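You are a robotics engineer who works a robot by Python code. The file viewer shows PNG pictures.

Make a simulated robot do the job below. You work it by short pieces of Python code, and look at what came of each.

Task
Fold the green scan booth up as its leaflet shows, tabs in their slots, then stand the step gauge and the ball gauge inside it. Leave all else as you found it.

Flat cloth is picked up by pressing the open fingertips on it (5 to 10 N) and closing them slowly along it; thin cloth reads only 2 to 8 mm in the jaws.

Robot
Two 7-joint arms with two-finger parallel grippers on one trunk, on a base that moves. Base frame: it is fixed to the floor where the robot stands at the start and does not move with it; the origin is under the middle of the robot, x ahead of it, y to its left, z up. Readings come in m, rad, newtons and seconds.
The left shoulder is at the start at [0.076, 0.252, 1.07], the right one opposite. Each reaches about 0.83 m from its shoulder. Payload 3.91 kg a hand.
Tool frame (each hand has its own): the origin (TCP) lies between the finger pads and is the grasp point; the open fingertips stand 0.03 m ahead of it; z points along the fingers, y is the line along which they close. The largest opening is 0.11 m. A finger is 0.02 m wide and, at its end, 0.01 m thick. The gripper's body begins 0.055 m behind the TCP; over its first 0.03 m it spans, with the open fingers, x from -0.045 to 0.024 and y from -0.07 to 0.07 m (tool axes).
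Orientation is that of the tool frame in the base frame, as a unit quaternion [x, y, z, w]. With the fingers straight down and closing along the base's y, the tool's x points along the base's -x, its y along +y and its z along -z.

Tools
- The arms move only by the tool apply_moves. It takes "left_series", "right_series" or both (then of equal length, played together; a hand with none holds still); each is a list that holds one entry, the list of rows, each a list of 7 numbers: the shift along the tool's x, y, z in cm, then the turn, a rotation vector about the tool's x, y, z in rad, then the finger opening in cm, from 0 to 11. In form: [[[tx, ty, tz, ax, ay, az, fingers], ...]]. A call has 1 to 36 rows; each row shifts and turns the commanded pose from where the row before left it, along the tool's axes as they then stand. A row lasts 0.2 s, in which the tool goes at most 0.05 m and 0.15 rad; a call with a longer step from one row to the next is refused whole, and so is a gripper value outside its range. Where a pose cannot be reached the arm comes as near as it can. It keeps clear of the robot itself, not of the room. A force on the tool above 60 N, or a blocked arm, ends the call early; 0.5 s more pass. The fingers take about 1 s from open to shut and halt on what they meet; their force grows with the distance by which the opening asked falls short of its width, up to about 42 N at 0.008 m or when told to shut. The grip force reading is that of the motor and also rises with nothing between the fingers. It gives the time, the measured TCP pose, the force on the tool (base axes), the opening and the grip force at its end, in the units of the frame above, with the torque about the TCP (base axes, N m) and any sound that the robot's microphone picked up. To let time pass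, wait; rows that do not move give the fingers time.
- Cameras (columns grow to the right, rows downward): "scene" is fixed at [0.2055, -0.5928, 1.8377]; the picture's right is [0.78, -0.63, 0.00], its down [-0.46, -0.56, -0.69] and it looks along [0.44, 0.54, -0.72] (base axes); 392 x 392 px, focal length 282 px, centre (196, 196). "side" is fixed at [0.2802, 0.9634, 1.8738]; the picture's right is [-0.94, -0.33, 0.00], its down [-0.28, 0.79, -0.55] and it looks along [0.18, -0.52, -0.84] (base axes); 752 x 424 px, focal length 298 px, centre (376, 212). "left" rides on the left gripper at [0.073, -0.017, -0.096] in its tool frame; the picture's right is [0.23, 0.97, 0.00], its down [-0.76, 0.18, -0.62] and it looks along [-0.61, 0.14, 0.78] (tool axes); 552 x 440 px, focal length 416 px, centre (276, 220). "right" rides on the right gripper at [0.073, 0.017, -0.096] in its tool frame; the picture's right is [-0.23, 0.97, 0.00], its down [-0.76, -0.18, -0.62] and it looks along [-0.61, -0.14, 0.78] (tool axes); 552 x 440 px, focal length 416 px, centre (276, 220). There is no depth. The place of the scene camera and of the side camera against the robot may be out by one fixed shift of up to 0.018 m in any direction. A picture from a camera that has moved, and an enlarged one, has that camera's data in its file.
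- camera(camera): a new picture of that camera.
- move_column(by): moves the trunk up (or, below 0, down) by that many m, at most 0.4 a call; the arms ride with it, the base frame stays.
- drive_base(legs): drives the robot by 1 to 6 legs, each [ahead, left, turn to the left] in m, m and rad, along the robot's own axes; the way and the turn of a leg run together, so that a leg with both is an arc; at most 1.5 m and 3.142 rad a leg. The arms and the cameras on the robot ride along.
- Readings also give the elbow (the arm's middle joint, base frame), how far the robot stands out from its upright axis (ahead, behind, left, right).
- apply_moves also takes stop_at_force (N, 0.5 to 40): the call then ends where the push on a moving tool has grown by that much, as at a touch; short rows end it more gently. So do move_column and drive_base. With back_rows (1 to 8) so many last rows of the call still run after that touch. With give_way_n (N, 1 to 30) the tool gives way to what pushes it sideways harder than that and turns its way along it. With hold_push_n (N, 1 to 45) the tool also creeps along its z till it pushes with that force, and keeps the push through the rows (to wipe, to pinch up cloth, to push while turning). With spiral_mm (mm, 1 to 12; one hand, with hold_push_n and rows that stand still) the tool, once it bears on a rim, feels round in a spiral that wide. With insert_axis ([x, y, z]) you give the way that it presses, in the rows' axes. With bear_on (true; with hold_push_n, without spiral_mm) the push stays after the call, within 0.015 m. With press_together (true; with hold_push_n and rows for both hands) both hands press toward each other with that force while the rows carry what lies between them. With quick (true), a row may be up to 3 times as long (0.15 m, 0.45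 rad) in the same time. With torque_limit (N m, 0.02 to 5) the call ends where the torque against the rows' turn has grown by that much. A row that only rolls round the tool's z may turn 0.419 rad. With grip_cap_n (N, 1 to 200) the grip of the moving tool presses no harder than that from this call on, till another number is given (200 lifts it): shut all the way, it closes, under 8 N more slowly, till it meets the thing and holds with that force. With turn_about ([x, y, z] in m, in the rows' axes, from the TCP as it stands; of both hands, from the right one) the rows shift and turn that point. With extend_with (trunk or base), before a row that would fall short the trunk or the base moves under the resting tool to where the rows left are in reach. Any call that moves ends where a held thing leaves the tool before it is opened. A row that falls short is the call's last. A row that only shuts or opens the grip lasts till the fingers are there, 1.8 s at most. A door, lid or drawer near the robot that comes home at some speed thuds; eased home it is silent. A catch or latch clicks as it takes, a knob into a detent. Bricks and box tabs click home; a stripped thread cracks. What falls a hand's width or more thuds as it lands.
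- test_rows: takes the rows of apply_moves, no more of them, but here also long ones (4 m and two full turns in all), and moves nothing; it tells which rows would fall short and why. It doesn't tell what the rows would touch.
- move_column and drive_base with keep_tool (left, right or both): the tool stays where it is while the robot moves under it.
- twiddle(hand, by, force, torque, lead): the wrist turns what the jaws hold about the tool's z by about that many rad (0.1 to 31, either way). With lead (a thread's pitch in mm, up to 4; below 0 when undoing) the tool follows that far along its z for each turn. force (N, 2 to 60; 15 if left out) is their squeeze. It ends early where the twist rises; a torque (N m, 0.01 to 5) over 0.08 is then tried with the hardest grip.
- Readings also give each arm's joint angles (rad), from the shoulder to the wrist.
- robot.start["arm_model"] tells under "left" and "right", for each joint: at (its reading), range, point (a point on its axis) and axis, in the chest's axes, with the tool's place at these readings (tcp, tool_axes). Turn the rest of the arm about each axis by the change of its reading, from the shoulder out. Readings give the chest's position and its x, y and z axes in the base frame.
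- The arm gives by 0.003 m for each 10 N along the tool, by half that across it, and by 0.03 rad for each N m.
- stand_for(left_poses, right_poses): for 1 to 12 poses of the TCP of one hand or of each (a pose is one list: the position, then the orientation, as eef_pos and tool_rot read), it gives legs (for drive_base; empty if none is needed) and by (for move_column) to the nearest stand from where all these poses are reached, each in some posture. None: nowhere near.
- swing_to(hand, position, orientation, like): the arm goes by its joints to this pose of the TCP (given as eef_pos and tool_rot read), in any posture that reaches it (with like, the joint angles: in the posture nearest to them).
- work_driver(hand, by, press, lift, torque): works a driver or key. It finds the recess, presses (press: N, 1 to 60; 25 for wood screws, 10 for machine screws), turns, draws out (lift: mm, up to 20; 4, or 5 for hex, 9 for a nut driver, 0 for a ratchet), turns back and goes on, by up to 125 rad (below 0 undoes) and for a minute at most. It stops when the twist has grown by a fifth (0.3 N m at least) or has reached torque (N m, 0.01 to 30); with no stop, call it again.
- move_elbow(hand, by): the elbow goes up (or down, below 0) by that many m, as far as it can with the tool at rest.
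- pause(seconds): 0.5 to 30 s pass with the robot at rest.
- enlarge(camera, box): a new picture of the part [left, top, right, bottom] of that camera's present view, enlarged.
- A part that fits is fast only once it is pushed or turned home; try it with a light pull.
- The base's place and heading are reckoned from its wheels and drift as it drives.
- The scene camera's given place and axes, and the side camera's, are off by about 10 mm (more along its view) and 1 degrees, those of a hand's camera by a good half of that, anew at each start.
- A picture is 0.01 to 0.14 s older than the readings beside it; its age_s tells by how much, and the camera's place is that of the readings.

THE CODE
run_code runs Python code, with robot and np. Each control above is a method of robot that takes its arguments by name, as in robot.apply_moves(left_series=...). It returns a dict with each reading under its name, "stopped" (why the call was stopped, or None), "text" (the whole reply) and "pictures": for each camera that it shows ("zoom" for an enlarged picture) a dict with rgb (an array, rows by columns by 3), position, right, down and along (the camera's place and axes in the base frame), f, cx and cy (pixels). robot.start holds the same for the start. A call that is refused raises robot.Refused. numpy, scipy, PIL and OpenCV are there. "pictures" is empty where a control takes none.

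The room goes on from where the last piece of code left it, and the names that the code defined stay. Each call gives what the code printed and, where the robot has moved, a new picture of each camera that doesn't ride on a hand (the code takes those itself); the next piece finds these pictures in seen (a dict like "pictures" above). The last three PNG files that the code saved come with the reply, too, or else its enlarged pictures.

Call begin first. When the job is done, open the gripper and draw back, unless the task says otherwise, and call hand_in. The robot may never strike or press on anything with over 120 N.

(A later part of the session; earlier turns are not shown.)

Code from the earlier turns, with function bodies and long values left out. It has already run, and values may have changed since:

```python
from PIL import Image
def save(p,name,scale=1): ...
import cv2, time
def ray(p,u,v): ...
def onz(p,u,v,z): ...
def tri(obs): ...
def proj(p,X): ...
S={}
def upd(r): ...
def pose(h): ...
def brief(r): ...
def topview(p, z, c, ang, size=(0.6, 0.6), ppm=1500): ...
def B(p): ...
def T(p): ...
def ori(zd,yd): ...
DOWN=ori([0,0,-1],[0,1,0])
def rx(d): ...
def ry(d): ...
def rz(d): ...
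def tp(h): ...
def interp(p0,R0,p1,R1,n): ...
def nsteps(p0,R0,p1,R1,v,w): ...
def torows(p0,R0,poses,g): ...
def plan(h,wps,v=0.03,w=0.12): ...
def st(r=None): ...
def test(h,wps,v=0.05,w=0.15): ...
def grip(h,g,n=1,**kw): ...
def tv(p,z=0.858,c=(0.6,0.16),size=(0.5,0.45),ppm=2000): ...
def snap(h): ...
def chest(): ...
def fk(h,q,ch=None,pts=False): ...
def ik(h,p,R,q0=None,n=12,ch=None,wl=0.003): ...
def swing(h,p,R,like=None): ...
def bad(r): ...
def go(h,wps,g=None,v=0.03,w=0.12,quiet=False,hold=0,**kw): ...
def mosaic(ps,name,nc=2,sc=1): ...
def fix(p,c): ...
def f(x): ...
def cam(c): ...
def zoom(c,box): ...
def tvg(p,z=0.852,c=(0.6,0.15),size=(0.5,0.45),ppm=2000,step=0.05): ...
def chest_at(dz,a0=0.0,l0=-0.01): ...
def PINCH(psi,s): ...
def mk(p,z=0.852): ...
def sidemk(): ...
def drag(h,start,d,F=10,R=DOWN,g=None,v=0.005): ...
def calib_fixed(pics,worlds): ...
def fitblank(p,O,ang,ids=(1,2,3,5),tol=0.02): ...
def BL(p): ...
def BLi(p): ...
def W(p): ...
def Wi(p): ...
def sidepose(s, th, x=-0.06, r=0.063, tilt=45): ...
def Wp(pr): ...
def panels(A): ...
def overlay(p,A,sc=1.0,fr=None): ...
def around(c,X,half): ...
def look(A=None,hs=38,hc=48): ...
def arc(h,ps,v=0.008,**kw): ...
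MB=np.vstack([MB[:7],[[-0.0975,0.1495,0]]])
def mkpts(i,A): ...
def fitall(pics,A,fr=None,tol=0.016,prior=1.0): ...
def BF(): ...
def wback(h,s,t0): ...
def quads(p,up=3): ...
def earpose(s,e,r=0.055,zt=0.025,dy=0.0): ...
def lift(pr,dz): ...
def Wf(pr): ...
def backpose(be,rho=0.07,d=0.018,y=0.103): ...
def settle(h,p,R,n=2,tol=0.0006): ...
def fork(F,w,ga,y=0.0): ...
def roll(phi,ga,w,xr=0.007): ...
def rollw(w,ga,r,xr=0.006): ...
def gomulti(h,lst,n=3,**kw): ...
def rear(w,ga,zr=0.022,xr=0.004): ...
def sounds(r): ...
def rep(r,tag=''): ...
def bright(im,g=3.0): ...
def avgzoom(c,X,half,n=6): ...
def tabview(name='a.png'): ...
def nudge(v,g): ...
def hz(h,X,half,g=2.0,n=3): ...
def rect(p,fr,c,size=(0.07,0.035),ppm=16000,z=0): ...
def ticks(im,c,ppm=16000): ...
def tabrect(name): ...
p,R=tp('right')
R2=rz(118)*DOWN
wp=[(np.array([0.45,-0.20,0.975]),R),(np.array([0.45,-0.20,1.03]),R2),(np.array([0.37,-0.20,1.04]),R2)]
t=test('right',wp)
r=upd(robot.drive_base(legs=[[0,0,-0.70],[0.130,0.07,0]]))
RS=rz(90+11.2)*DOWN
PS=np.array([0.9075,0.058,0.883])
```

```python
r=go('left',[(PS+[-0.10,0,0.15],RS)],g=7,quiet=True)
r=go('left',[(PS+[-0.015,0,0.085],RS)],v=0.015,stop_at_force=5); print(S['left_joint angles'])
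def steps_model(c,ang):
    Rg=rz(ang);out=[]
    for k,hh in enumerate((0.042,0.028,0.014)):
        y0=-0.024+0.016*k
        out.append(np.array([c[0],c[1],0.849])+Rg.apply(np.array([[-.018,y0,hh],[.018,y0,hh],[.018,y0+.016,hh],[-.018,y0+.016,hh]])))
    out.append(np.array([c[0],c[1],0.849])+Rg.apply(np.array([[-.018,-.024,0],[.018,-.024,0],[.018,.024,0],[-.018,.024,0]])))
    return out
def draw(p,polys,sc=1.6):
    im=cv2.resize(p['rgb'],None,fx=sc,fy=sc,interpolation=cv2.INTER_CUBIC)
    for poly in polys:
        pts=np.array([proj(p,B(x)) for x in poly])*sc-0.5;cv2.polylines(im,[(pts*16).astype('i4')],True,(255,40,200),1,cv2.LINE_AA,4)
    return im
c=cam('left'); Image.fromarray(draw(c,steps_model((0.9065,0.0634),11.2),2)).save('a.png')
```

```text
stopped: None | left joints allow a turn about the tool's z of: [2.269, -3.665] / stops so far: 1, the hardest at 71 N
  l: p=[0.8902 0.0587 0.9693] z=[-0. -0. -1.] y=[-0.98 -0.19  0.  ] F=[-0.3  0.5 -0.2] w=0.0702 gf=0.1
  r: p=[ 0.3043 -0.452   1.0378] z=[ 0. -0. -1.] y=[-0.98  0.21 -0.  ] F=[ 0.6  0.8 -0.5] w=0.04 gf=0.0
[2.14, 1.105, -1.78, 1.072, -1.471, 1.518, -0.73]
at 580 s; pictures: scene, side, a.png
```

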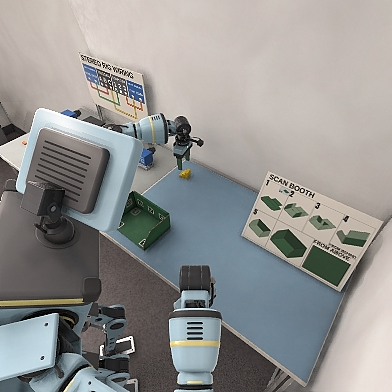

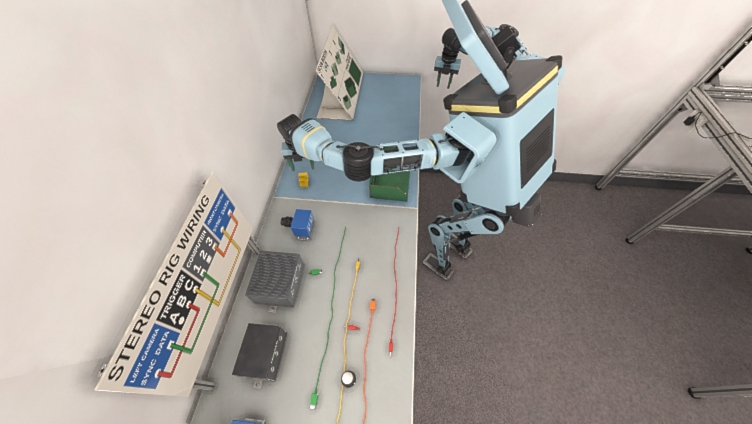

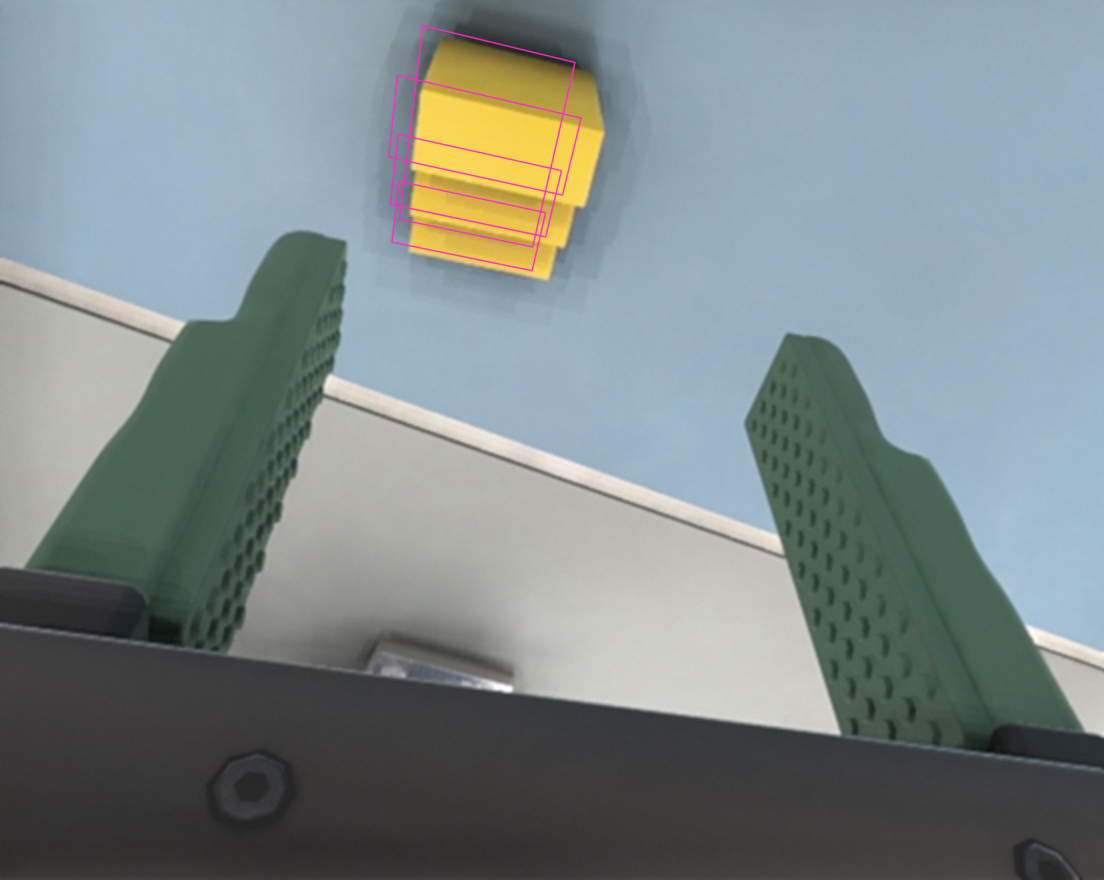

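```python
Q=np.array([T(onz(c,u/2,v/2,0.891)) for u,v in((419,91),(603,131),(585,208),(411,169))]);print(Q)
d=(Q[0]-Q[1]+Q[3]-Q[2]);ang=np.degrees(np.arctan2(d[1],d[0]));ct=Q.mean(0)+rz(ang).apply([0,0.0095,0]);print(ang,ct)
RS=rz(90+ang)*DOWN;PS=np.array([ct[0],ct[1],0.894])
go('left',[(PS+[0,0,0.05],RS)],v=0.01,stop_at_force=5,quiet=True); settle('left',PS+[0,0,0.05],RS)
r=go('left',[(PS,RS)],v=0.008,stop_at_force=4); settle('left',PS,RS)
c0=cam('left')
grip('left',4.4,3); r=grip('left',0,4,grip_cap_n=20); st(r)
mosaic([c0,cam('left')],'a.png')
```

```text
[[0.9242 0.0444 0.891 ]
 [0.8885 0.0369 0.891 ]
 [0.8849 0.0527 0.891 ]
 [0.9209 0.0595 0.891 ]]
11.347973018200236 [0.9028 0.0577 0.891 ]
stopped: None | left joints allow a turn about the tool's z of: [2.094, -3.84] / stops so far: 1, the hardest at 71 N
  l: p=[0.9034 0.0564 0.8931] z=[-0.  0. -1.] y=[-0.98 -0.2   0.  ] F=[-0.1  0.3  0.4] w=0.0702 gf=0.0
  r: p=[ 0.3042 -0.452   1.0378] z=[ 0. -0. -1.] y=[-0.98  0.21 -0.  ] F=[ 0.3  0.4 -0.4] w=0.04 gf=0.0
stopped: None | left joints allow a turn about the tool's z of: [2.094, -3.84] / stops so far: 1, the hardest at 71 N
  l: p=[0.9017 0.0574 0.8952] z=[ 0. -0. -1.] y=[-0.98 -0.19 -0.  ] F=[-0.3 -0.  -1.1] w=0.0354 gf=19.9
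  r: p=[ 0.3042 -0.452   1.0378] z=[ 0. -0. -1.] y=[-0.98  0.21 -0.  ] F=[-0.2  0.  -0.3] w=0.04 gf=0.1
at 590 s; pictures: scene, side, a.png
```

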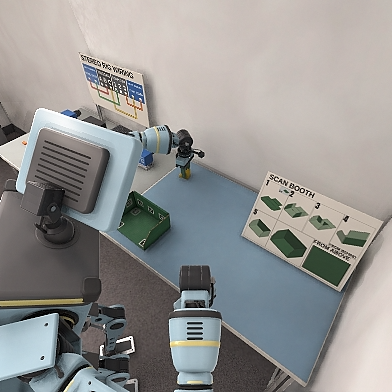

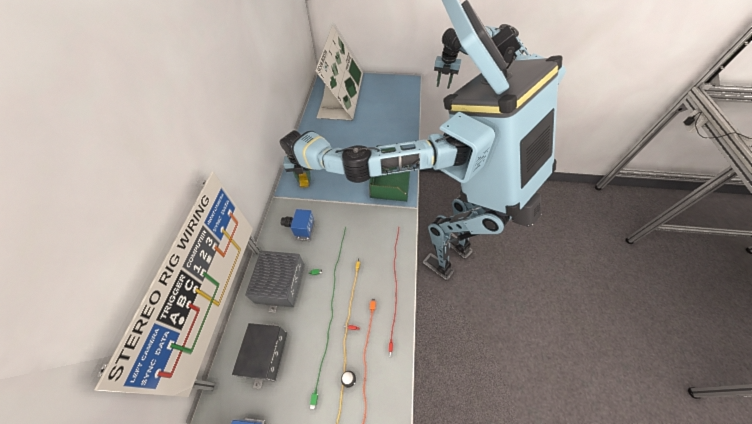

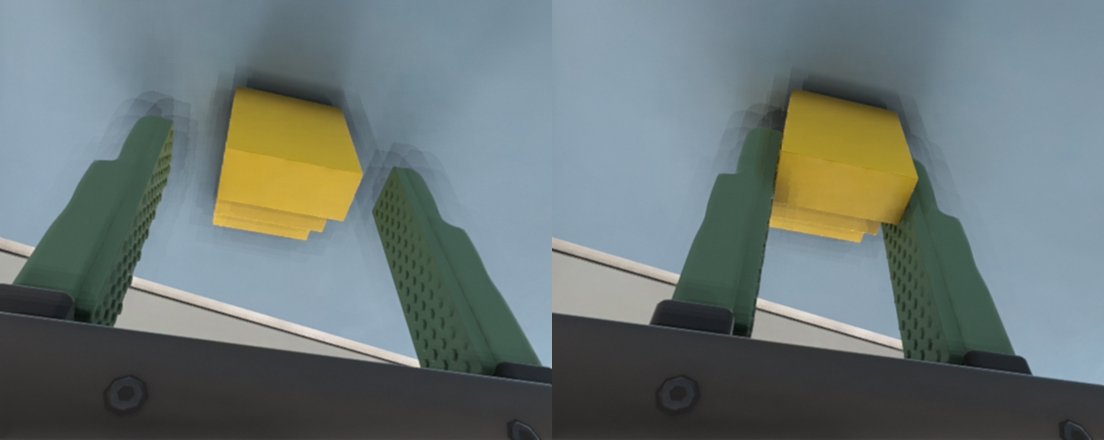

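```python
ZS=tp('left')[0][2]-0.849
go('left',[(PS+[-0.01,0,0.05],RS)],v=0.01,quiet=True)
r=go('left',[([0.80,0.05,1.03],RS),([0.72,0.03,1.07],rz(60)*DOWN)],v=0.02)
r=upd(robot.drive_base(legs=[[-0.10,-0.07,0],[0,0,0.69]])); st(r); print(T(list(S['robot x, y, heading'][:2])+[0]),S['robot x, y, heading'])
r=go('left',[([0.50,0.05,1.07],rz(40)*DOWN)],v=0.02)
c=cam('left'); fr,_,_=fitall([c],dict(wl=90,wr=89),tol=0.02,prior=0.3); print(fr[0],fr[1].as_euler('xyz',degrees=True))
AF=dict(wl=90,wr=90,el=90,er=90,b=90,t1=90,t2=90)
Image.fromarray(overlay(c,AF,1.6,fr)).save('a.png')
```

```text
stopped: None | left joints allow a turn about the tool's z of: [2.094, -3.84] / stops so far: 1, the hardest at 71 N
  l: p=[0.7219 0.0295 1.0695] z=[-0. -0. -1.] y=[-0.87  0.5   0.  ] F=[ 0.1 -0.2  1.2] w=0.0354 gf=20.5
  r: p=[ 0.3042 -0.452   1.0378] z=[ 0. -0. -1.] y=[-0.98  0.21 -0.  ] F=[-0.1  0.2  0.2] w=0.04 gf=0.0
stopped: None | stops so far: 1, the hardest at 71 N
  l: p=[0.4106 0.4133 1.0687] z=[-0. -0. -1.] y=[-0.99 -0.17  0.  ] F=[-0.5  0.3  0.8] w=0.0354 gf=20.1
  r: p=[ 0.3954 -0.2235  1.0374] z=[ 0.  0. -1.] y=[-0.89 -0.46 -0.  ] F=[ 0.4 -0.5  0.2] w=0.04 gf=0.1
[-0.0188 -0.034   0.    ] [-0.0101, -0.0375, 0.245]
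stopped: None | left joints allow a turn about the tool's z of: [1.745, -4.712] / stops so far: 1, the hardest at 71 N
  l: p=[0.4992 0.051  1.0694] z=[ 0.   -0.01 -1.  ] y=[-0.64  0.76 -0.01] F=[-0.6 -0.7 -0.9] w=0.0354 gf=19.9
  r: p=[ 0.3955 -0.2233  1.0374] z=[ 0.  0. -1.] y=[-0.89 -0.46 -0.  ] F=[-0.8 -0.1 -0.6] w=0.04 gf=0.0
ids [] dpos [0. 0. 0.] drot [0. 0. 0.] wl,wr [90. 89.] rms 0.0
[0.6    0.0171 0.8531] [ 0.1642 -0.3751 -1.8311]
at 602 s; pictures: scene, side, a.png
```

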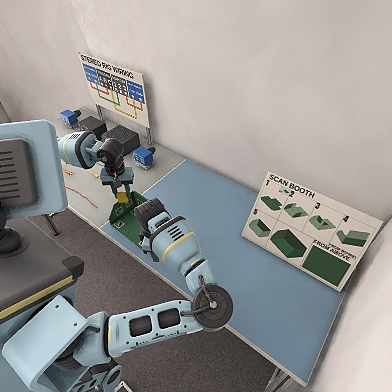

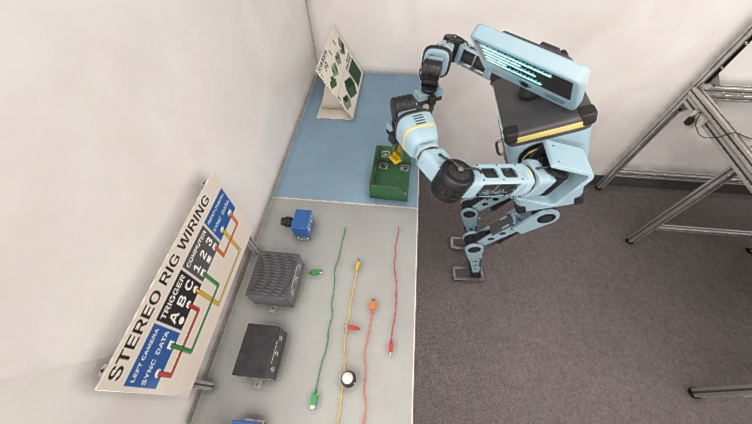

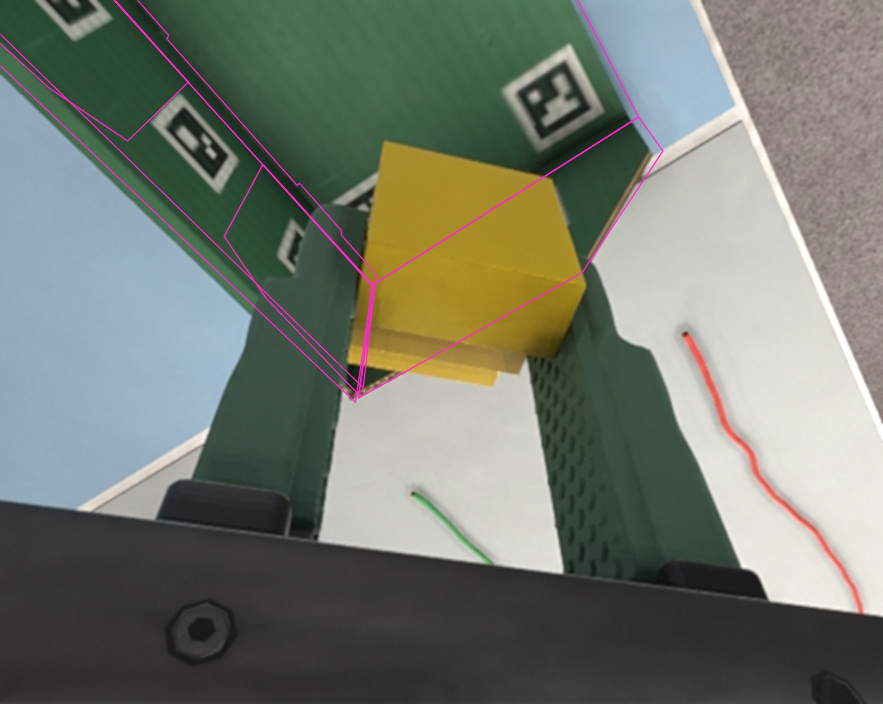

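```python
FR=(np.array([0.601,0.0171,0.8525]),rz(-1.5)); FRZ=FR
RG=rz(90)*DOWN; pg=np.array([-0.084,-0.044,ZS])
go('left',[Wf((pg+[0,0,0.12],RG))],v=0.02,quiet=True)
r=go('left',[Wf((pg+[0,0,0.012],RG))],v=0.012,stop_at_force=4); settle('left',*Wf((pg+[0,0,0.012],RG)))
c0=cam('left')
r=go('left',[Wf((pg+[0,0,-0.004],RG))],v=0.0015,stop_at_force=2.5); print(Wi(tp('left')[0]),ZS)
mosaic([c0,cam('left')],'a.png')
```

```text
stopped: None | left joints allow a turn about the tool's z of: [2.443, -3.665] / stops so far: 1, the hardest at 71 N
  l: p=[ 0.5163 -0.0242  0.912 ] z=[ 0. -0. -1.] y=[-1.    0.03 -0.  ] F=[-0.3 -0.7 -0.1] w=0.0354 gf=20.3
  r: p=[ 0.3954 -0.2232  1.0375] z=[ 0.  0. -1.] y=[-0.89 -0.46 -0.  ] F=[ 0.2  0.4 -0.8] w=0.04 gf=0.1
stopped: stopped in row 12 (left hand): the force on the tool changed by as much as was asked; the commanded pose now lies on the row's line, as far along as the tool got | left joints allow a turn about the tool's z of: [2.443, -3.491] / stops so far: 1, the hardest at 71 N / stopped in row 12 (left hand): the force on the tool changed by as much as was asked; the commanded pose now lies on the row's line, as far along as the tool got
  l: p=[ 0.5176 -0.0238  0.8968] z=[ 0. -0. -1.] y=[-1.    0.03 -0.  ] F=[0.1 0.1 0.3] w=0.0354 gf=19.4
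  r: p=[ 0.3954 -0.2232  1.0374] z=[ 0.  0. -1.] y=[-0.89 -0.46 -0.  ] F=[-0.1  0.4  0. ] w=0.04 gf=0.0
[-0.0823 -0.0431  0.0443] 0.04620000000000002
at 613 s; pictures: scene, side, a.png
```

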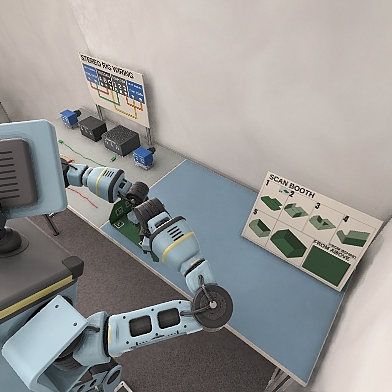

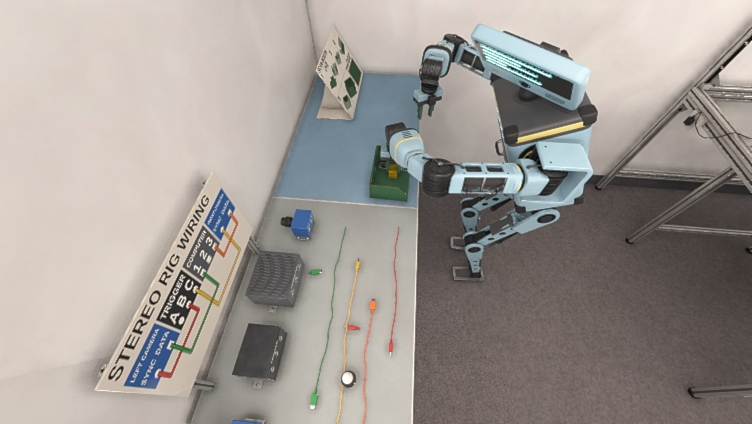

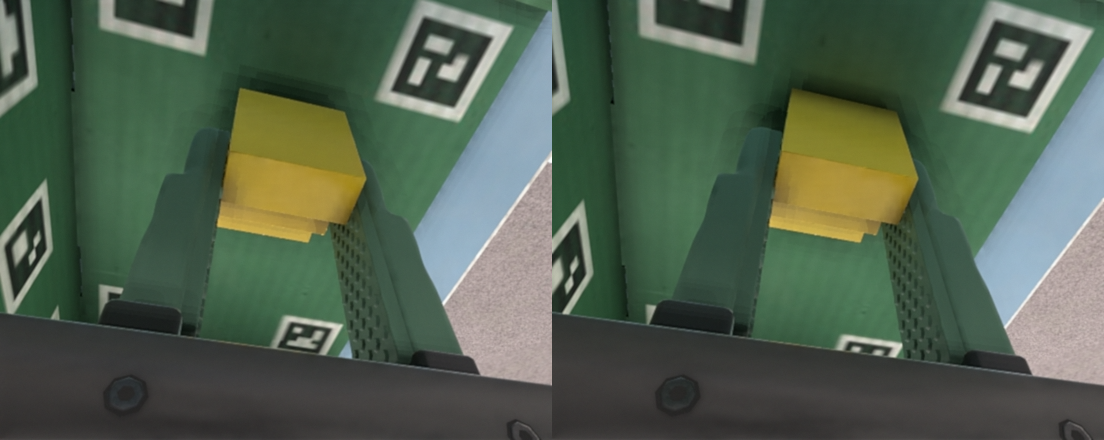

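```python
r=grip('left',5.5,4); st(r)
p,R=tp('left'); go('left',[(p+[0,0,0.15],R)],v=0.015,stop_at_force=5,quiet=True)
go('left',[([0.44,0.25,1.08],rz(30)*DOWN)],g=9,quiet=True)
a,b=look()
r=upd(robot.drive_base(legs=[[0.02,0.52,0]])); st(r); print(T(list(S['robot x, y, heading'][:2])+[0]))
go('left',[([0.50,0.80,1.00],DOWN)],stop_at_force=6)
cb0=cam('left'); save(cb0,'a.png',1.6)
```

```text
stopped: None | left joints allow a turn about the tool's z of: [2.443, -3.491] / stops so far: 1, the hardest at 71 N
  l: p=[ 0.5176 -0.0237  0.8968] z=[ 0. -0. -1.] y=[-1.    0.03 -0.  ] F=[ 0.3  0.2 -0.4] w=0.0547 gf=0.1
  r: p=[ 0.3954 -0.2232  1.0375] z=[ 0.  0. -1.] y=[-0.89 -0.46 -0.  ] F=[ 0.2 -0.  -0.3] w=0.04 gf=0.0
stopped: None | stops so far: 1, the hardest at 71 N
  l: p=[0.4542 0.7798 1.082 ] z=[-0. -0. -1.] y=[-0.5   0.86  0.  ] F=[-0.4  1.   0. ] w=0.0898 gf=0.1
  r: p=[0.4104 0.3024 1.0387] z=[ 0.  0. -1.] y=[-0.88 -0.47 -0.  ] F=[-0.5  0.1 -0.5] w=0.04 gf=0.0
[-0.0011  0.4846  0.    ]
stopped: None | left joints allow a turn about the tool's z of: [0.524, -5.236] / stops so far: 1, the hardest at 71 N
  l: p=[0.4995 0.7986 1.0002] z=[-0. -0. -1.] y=[-0.  1. -0.] F=[ 0.8 -0.3  0.3] w=0.0898 gf=0.1
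  r: p=[0.4105 0.3028 1.0387] z=[ 0.  0. -1.] y=[-0.88 -0.47 -0.  ] F=[0.6 0.3 0.1] w=0.04 gf=0.0
at 633 s; pictures: scene, side, s1.png, s2.png, a.png
```

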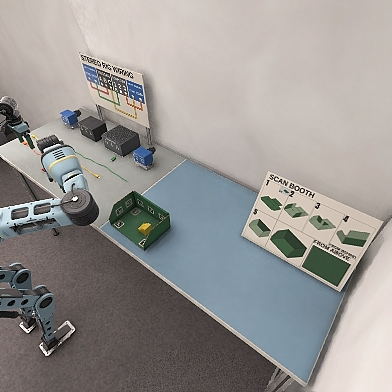

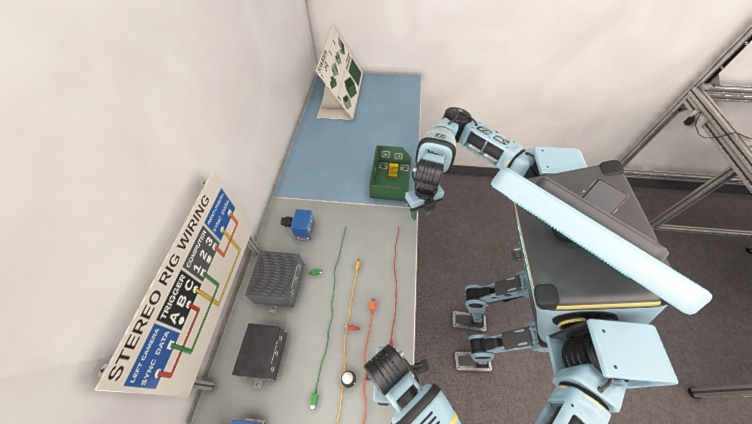

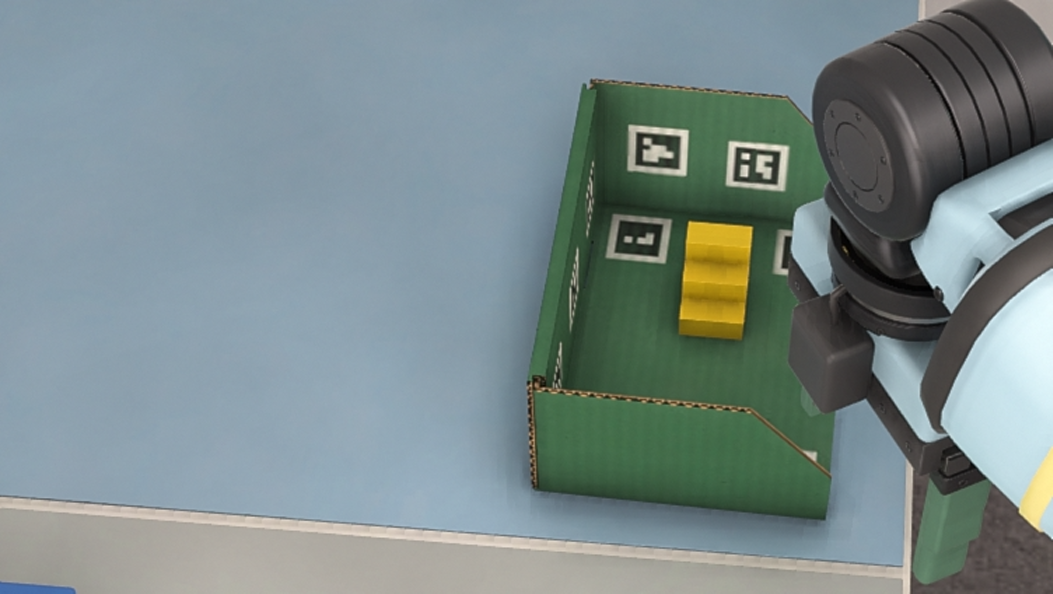

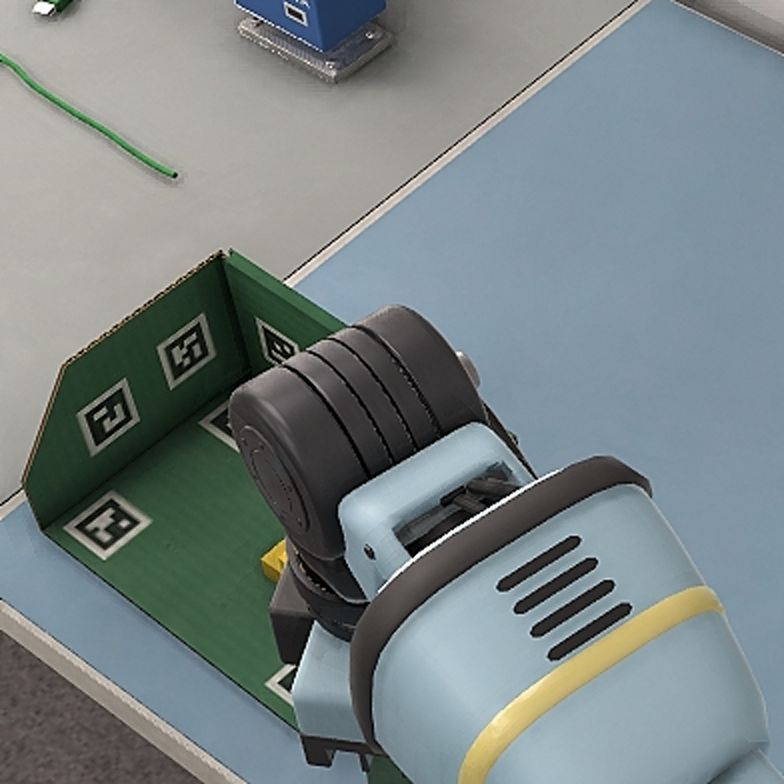

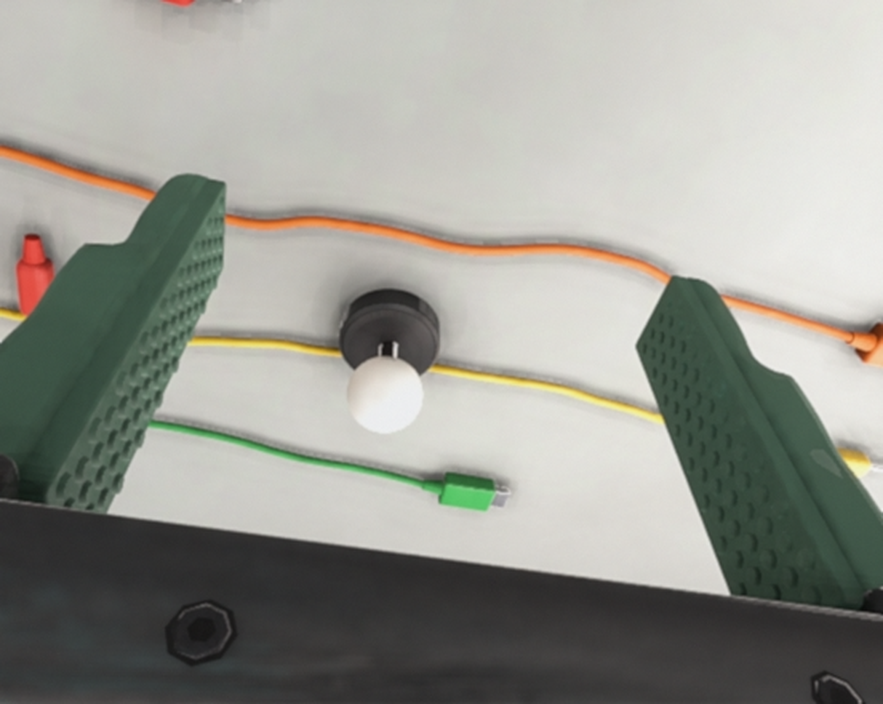

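```python
zb0=zoom('left',[243-70,225-56,243+70,225+56])
go('left',[([0.585,0.73,0.96],rz(90)*ry(-15)*DOWN)],stop_at_force=6)
cb1=cam('left'); u,v=proj(cb1,B([0.585,0.80,0.875])); zb1=zoom('left',[u-100,v-80,u+100,v+80])
mosaic([zb0,zb1],'a.png',sc=1.4); save(cb1,'b.png')
```

```text
stopped: None | left joints allow a turn about the tool's z of: [2.269, -3.84] / stops so far: 1, the hardest at 71 N
  l: p=[0.5837 0.7305 0.9603] z=[ 0.    0.26 -0.97] y=[-1. -0. -0.] F=[ 0.4  0.4 -0.3] w=0.0898 gf=0.0
  r: p=[0.4105 0.3028 1.0386] z=[ 0.  0. -1.] y=[-0.88 -0.47 -0.  ] F=[ 0.1 -0.2 -1.2] w=0.04 gf=0.0
at 638 s; pictures: scene, side, a.png, b.png
```

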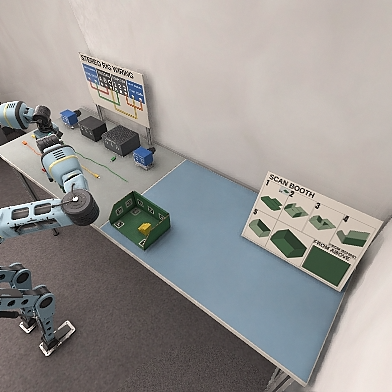

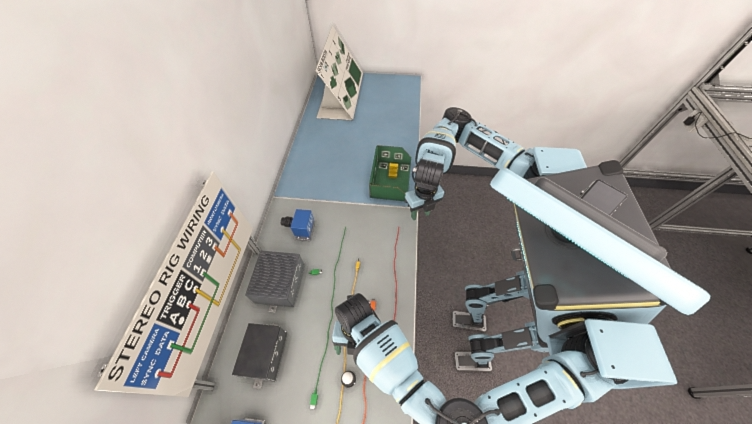

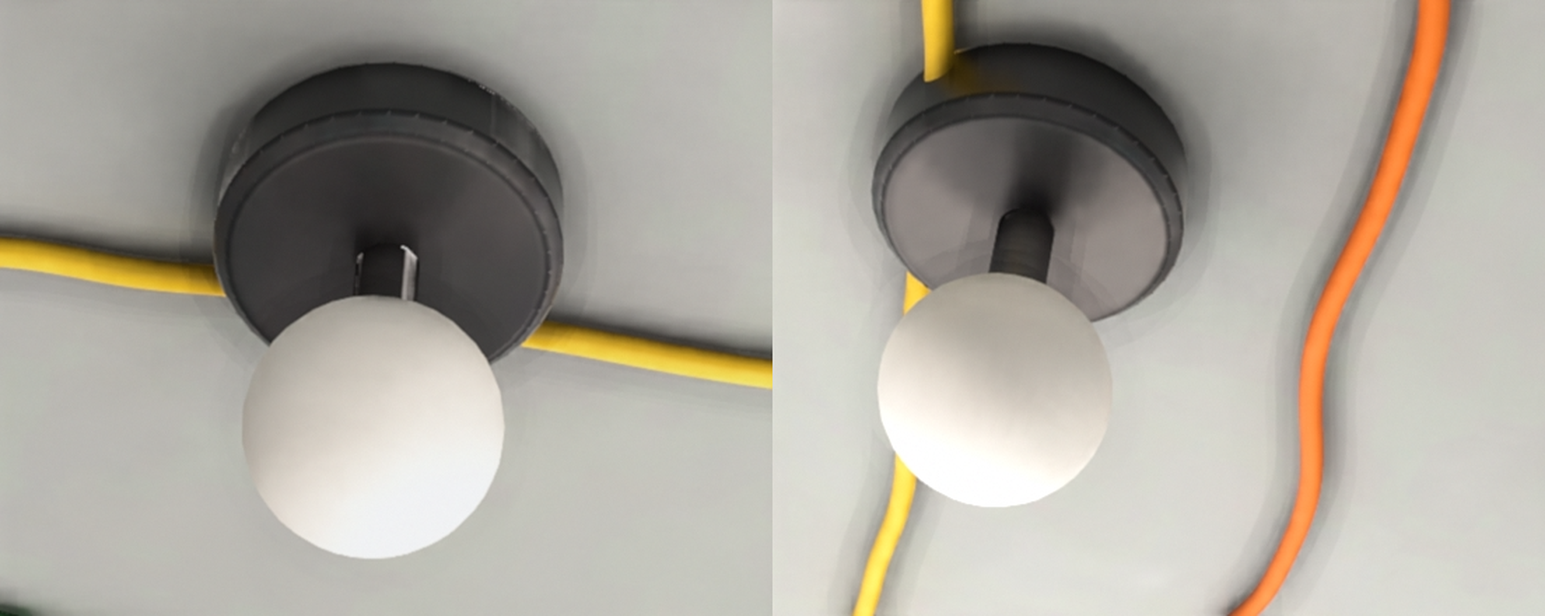

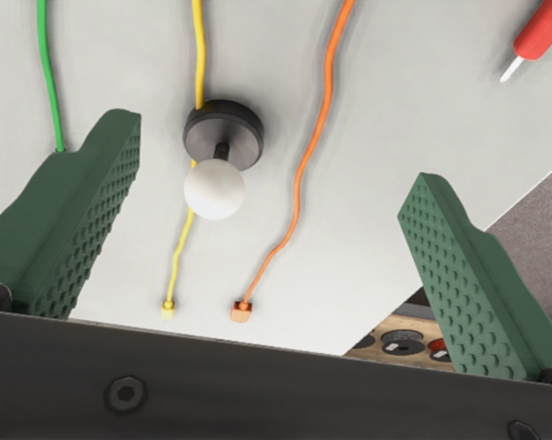

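```python
Xb,e=tri([(zb0,373/1.4,426/1.4),(zb1,222/1.4,390/1.4)]);print(T(Xb),e,'dia',261/1.4/zb0['f']*((Xb-zb0['position'])@zb0['along']))
Xf,e=tri([(zb0,388/1.4,252/1.4),(zb1,254/1.4,218/1.4)]);print(T(Xf),e,'dia',345/1.4/zb0['f']*((Xf-zb0['position'])@zb0['along']))
```

```text
[0.6049 0.8011 0.8935] [0.0002, 0.0002] dia 0.029792582222394188
[0.6049 0.801  0.8612] [0.0005, 0.0005] dia 0.043211164191244954
at 638 s; pictures: none, as the robot has not moved
```

```python
RBg=rz(90)*DOWN; PBg=np.array([0.605,0.801,0.8825])
go('left',[([0.595,0.76,0.98],RBg),(PBg+[0,0,0.085],RBg)],g=5.8,v=0.02,stop_at_force=5,quiet=True); settle('left',PBg+[0,0,0.085],RBg)
go('left',[(PBg+[0,0,0.015],RBg)],v=0.008,stop_at_force=3,quiet=True); settle('left',PBg+[0,0,0.015],RBg)
c0=cam('left')
r=go('left',[(PBg,RBg)],v=0.003,stop_at_force=3); settle('left',PBg,RBg); st()
mosaic([c0,cam('left')],'a.png',sc=1.3)
```

```text
stopped: None | left joints allow a turn about the tool's z of: [1.92, -4.014] / stops so far: 1, the hardest at 71 N
  l: p=[0.6052 0.8011 0.8826] z=[ 0.  0. -1.] y=[-1. -0.  0.] F=[ 0.1 -0.6  0.6] w=0.058 gf=0.0
  r: p=[0.4105 0.3028 1.0387] z=[ 0.  0. -1.] y=[-0.88 -0.47 -0.  ] F=[ 0.1  0.5 -0.2] w=0.04 gf=0.1
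  l: p=[0.6052 0.8011 0.8826] z=[ 0.  0. -1.] y=[-1. -0.  0.] F=[ 0.1 -0.6  0.6] w=0.058 gf=0.0
  r: p=[0.4105 0.3028 1.0387] z=[ 0.  0. -1.] y=[-0.88 -0.47 -0.  ] F=[ 0.1  0.5 -0.2] w=0.04 gf=0.1
at 649 s; pictures: scene, side, a.png
```

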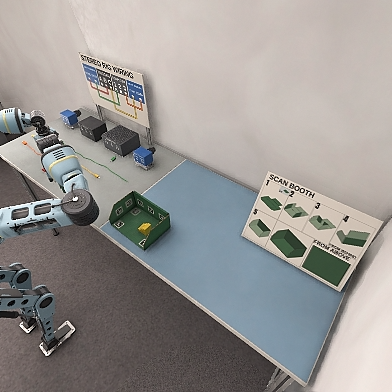

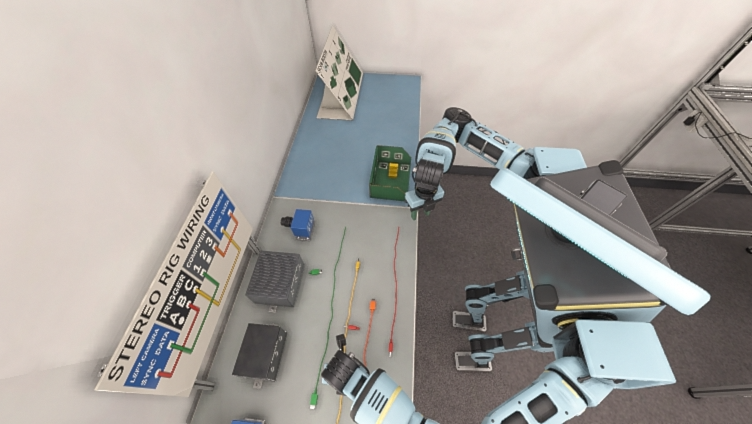

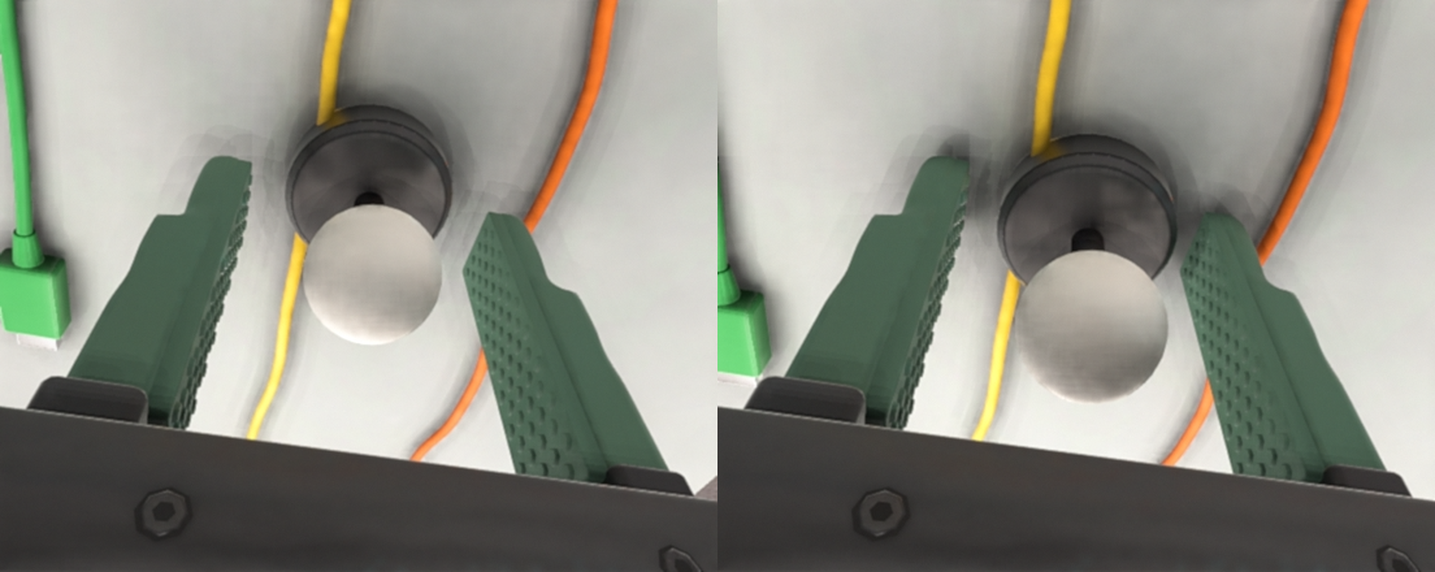

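```python
go('left',[(PBg+[0,0,-0.001],RBg)],v=0.002,stop_at_force=3,quiet=True)
r=grip('left',0,5,grip_cap_n=20); st(r)
ZB=tp('left')[0][2]-0.849
r=go('left',[(PBg+[0,0,0.02],RBg)],v=0.003,stop_at_force=5)
save(cam('left'),'a.png',1.4)
```

```text
stopped: None | left joints allow a turn about the tool's z of: [1.92, -4.014] / stops so far: 1, the hardest at 71 N
  l: p=[0.6044 0.8001 0.8811] z=[ 0.  0. -1.] y=[-1. -0.  0.] F=[-1.2 -0.2 -0.4] w=0.0431 gf=20.3
  r: p=[0.4105 0.3028 1.0387] z=[ 0.  0. -1.] y=[-0.88 -0.47 -0.  ] F=[-0.2  0.1 -0.1] w=0.04 gf=0.0
stopped: None | left joints allow a turn about the tool's z of: [1.92, -4.014] / stops so far: 1, the hardest at 71 N
  l: p=[0.6054 0.8017 0.903 ] z=[ 0.  0. -1.] y=[-1.    0.01 -0.  ] F=[ 0.2 -0.1 -0.7] w=0.0431 gf=20.4
  r: p=[0.4105 0.3028 1.0387] z=[ 0.  0. -1.] y=[-0.88 -0.47 -0.  ] F=[-0.2 -0.   0.4] w=0.04 gf=0.0
at 654 s; pictures: scene, side, a.png
```

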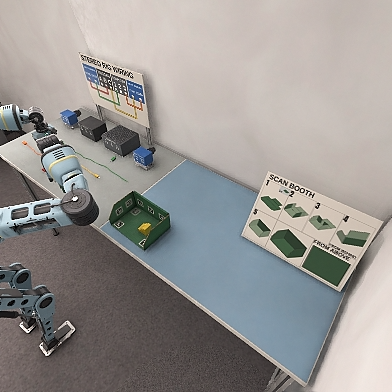

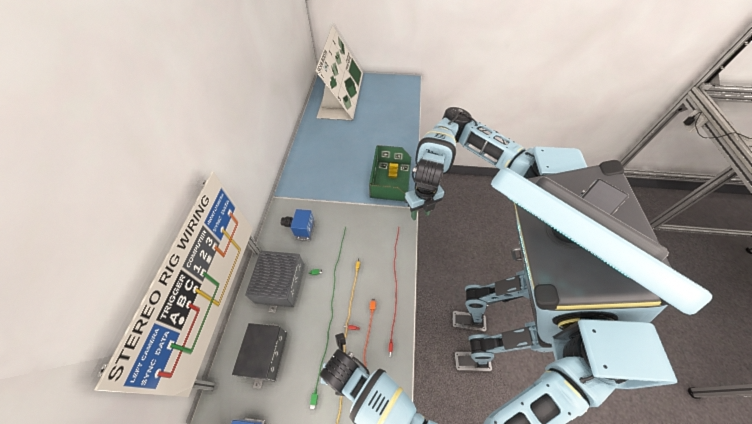

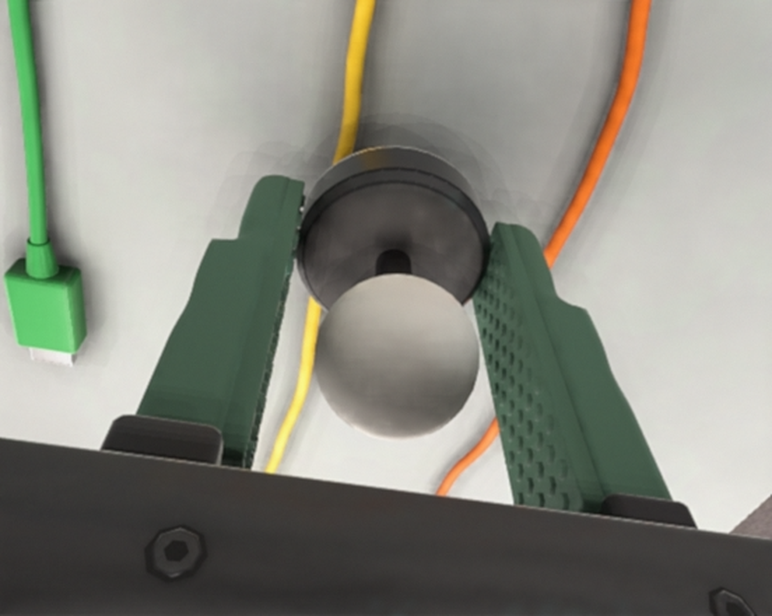

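```python
c0=cam('left')
go('left',[(PBg+[0,0,0.10],RBg),([0.50,0.76,1.06],RBg)],v=0.015,quiet=True)
r=upd(robot.drive_base(legs=[[-0.01,-0.52,0]])); st(r); print(T(list(S['robot x, y, heading'][:2])+[0]))
pb_=np.array([-0.088,0.042,ZB])
go('left',[Wf((pb_+[0,0,0.15],RG))],v=0.015)
c=cam('left'); fr,_,_=fitall([c],dict(wl=90,wr=89),tol=0.02,prior=0.3); print(fr[0],fr[1].as_euler('xyz',degrees=True))
Image.fromarray(overlay(c,AF,1.6,FR)).save('a.png')
```

```text
stopped: None | stops so far: 1, the hardest at 71 N
  l: p=[0.4891 0.2444 1.0611] z=[ 0. -0. -1.] y=[-1. -0. -0.] F=[0.4 0.7 0.1] w=0.0431 gf=20.6
  r: p=[ 0.3993 -0.2148  1.0392] z=[ 0.  0. -1.] y=[-0.88 -0.47 -0.  ] F=[-0.7  0.6 -0.7] w=0.04 gf=0.1
[-0.0124 -0.0343  0.    ]
stopped: None | left joints allow a turn about the tool's z of: [2.443, -3.491] / stops so far: 1, the hardest at 71 N
  l: p=[0.5145 0.0596 1.034 ] z=[ 0.  0. -1.] y=[-1.    0.02  0.  ] F=[ 0.3  0.2 -0.7] w=0.0431 gf=20.6
  r: p=[ 0.4006 -0.2136  1.0397] z=[ 0.  0. -1.] y=[-0.88 -0.47 -0.  ] F=[-0.4  0.8  0.5] w=0.04 gf=0.2
ids [] dpos [0. 0. 0.] drot [0. 0. 0.] wl,wr [90. 89.] rms 0.0
[0.601  0.0171 0.8525] [ 0.   0.  -1.5]
at 665 s; pictures: scene, side, a.png
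```

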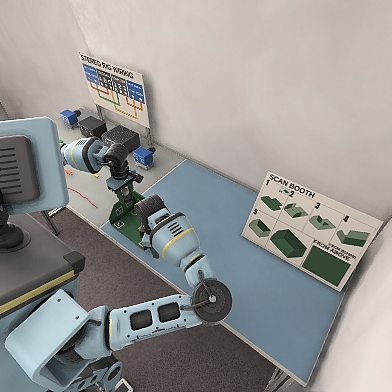

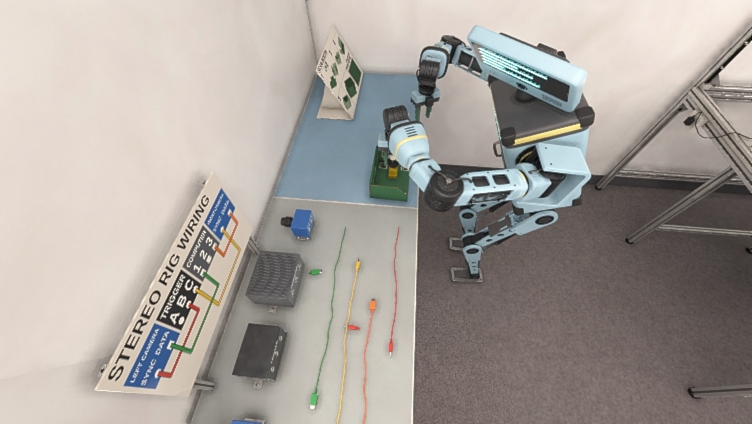

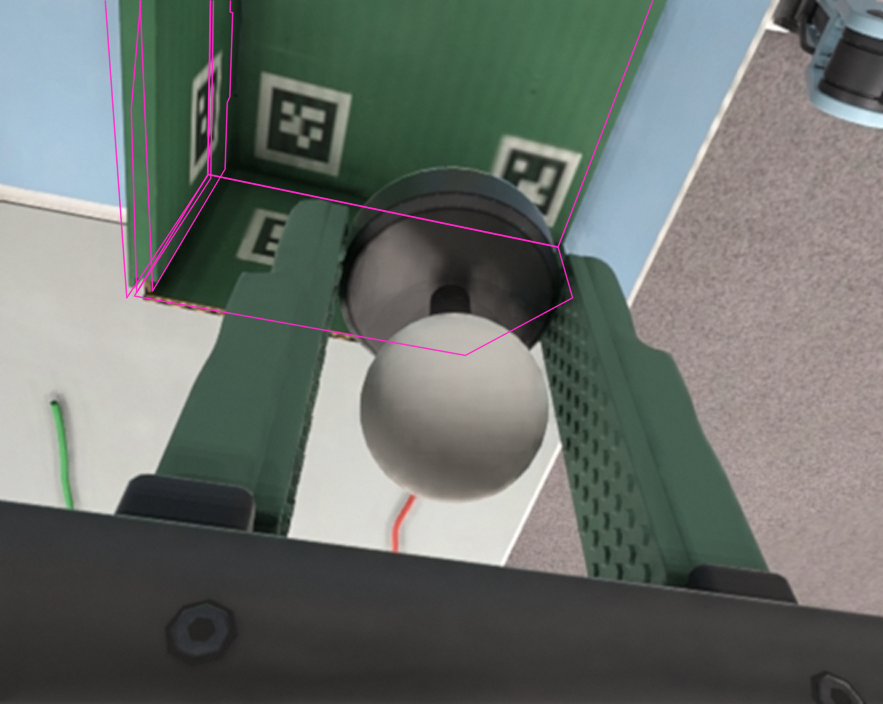

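```python
X=T(onz(c,303/1.6,124/1.6,0.852)); d=X-W(MB[1]); print(d)
FR=(FR[0]+[d[0],d[1],0],FR[1]); FRZ=FR
go('left',[Wf((pb_+[0,0,0.10],RG))],v=0.012,stop_at_force=4,quiet=True); settle('left',*Wf((pb_+[0,0,0.10],RG)))
r=go('left',[Wf((pb_+[0,0,0.012],RG))],v=0.008,stop_at_force=3); settle('left',*Wf((pb_+[0,0,0.012],RG)))
c0=cam('left')
if not bad(r):
    r=go('left',[Wf((pb_+[0,0,-0.004],RG))],v=0.0015,stop_at_force=2.5); print(Wi(tp('left')[0]),ZB)
mosaic([c0,cam('left')],'a.png',sc=1.3)
```

```text
[-0.004  -0.0042 -0.0005]
stopped: None | left joints allow a turn about the tool's z of: [2.443, -3.665] / stops so far: 1, the hardest at 71 N
  l: p=[0.5114 0.0571 0.8965] z=[ 0.  0. -1.] y=[-1.    0.03 -0.  ] F=[-0.7  0.6 -1.4] w=0.0431 gf=20.2
  r: p=[ 0.4006 -0.2135  1.0396] z=[ 0.  0. -1.] y=[-0.88 -0.47 -0.  ] F=[-0.3  0.1  0.2] w=0.04 gf=0.1
stopped: stopped in row 11 (left hand): the force on the tool changed by as much as was asked; the commanded pose now lies on the row's line, as far along as the tool got | left joints allow a turn about the tool's z of: [2.443, -3.491] / stops so far: 1, the hardest at 71 N / stopped in row 11 (left hand): the force on the tool changed by as much as was asked; the commanded pose now lies on the row's line, as far along as the tool got
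  l: p=[0.51   0.0579 0.8842] z=[-0.01  0.   -1.  ] y=[-1.    0.02  0.01] F=[-0.6  0.1 -0.2] w=0.0431 gf=20.4
  r: p=[ 0.4004 -0.2136  1.0396] z=[ 0.  0. -1.] y=[-0.88 -0.47 -0.  ] F=[-0.3  0.2 -0.1] w=0.04 gf=0.0
[-0.0881  0.0428  0.0317] 0.03210000000000002
at 677 s; pictures: scene, side, a.png
```

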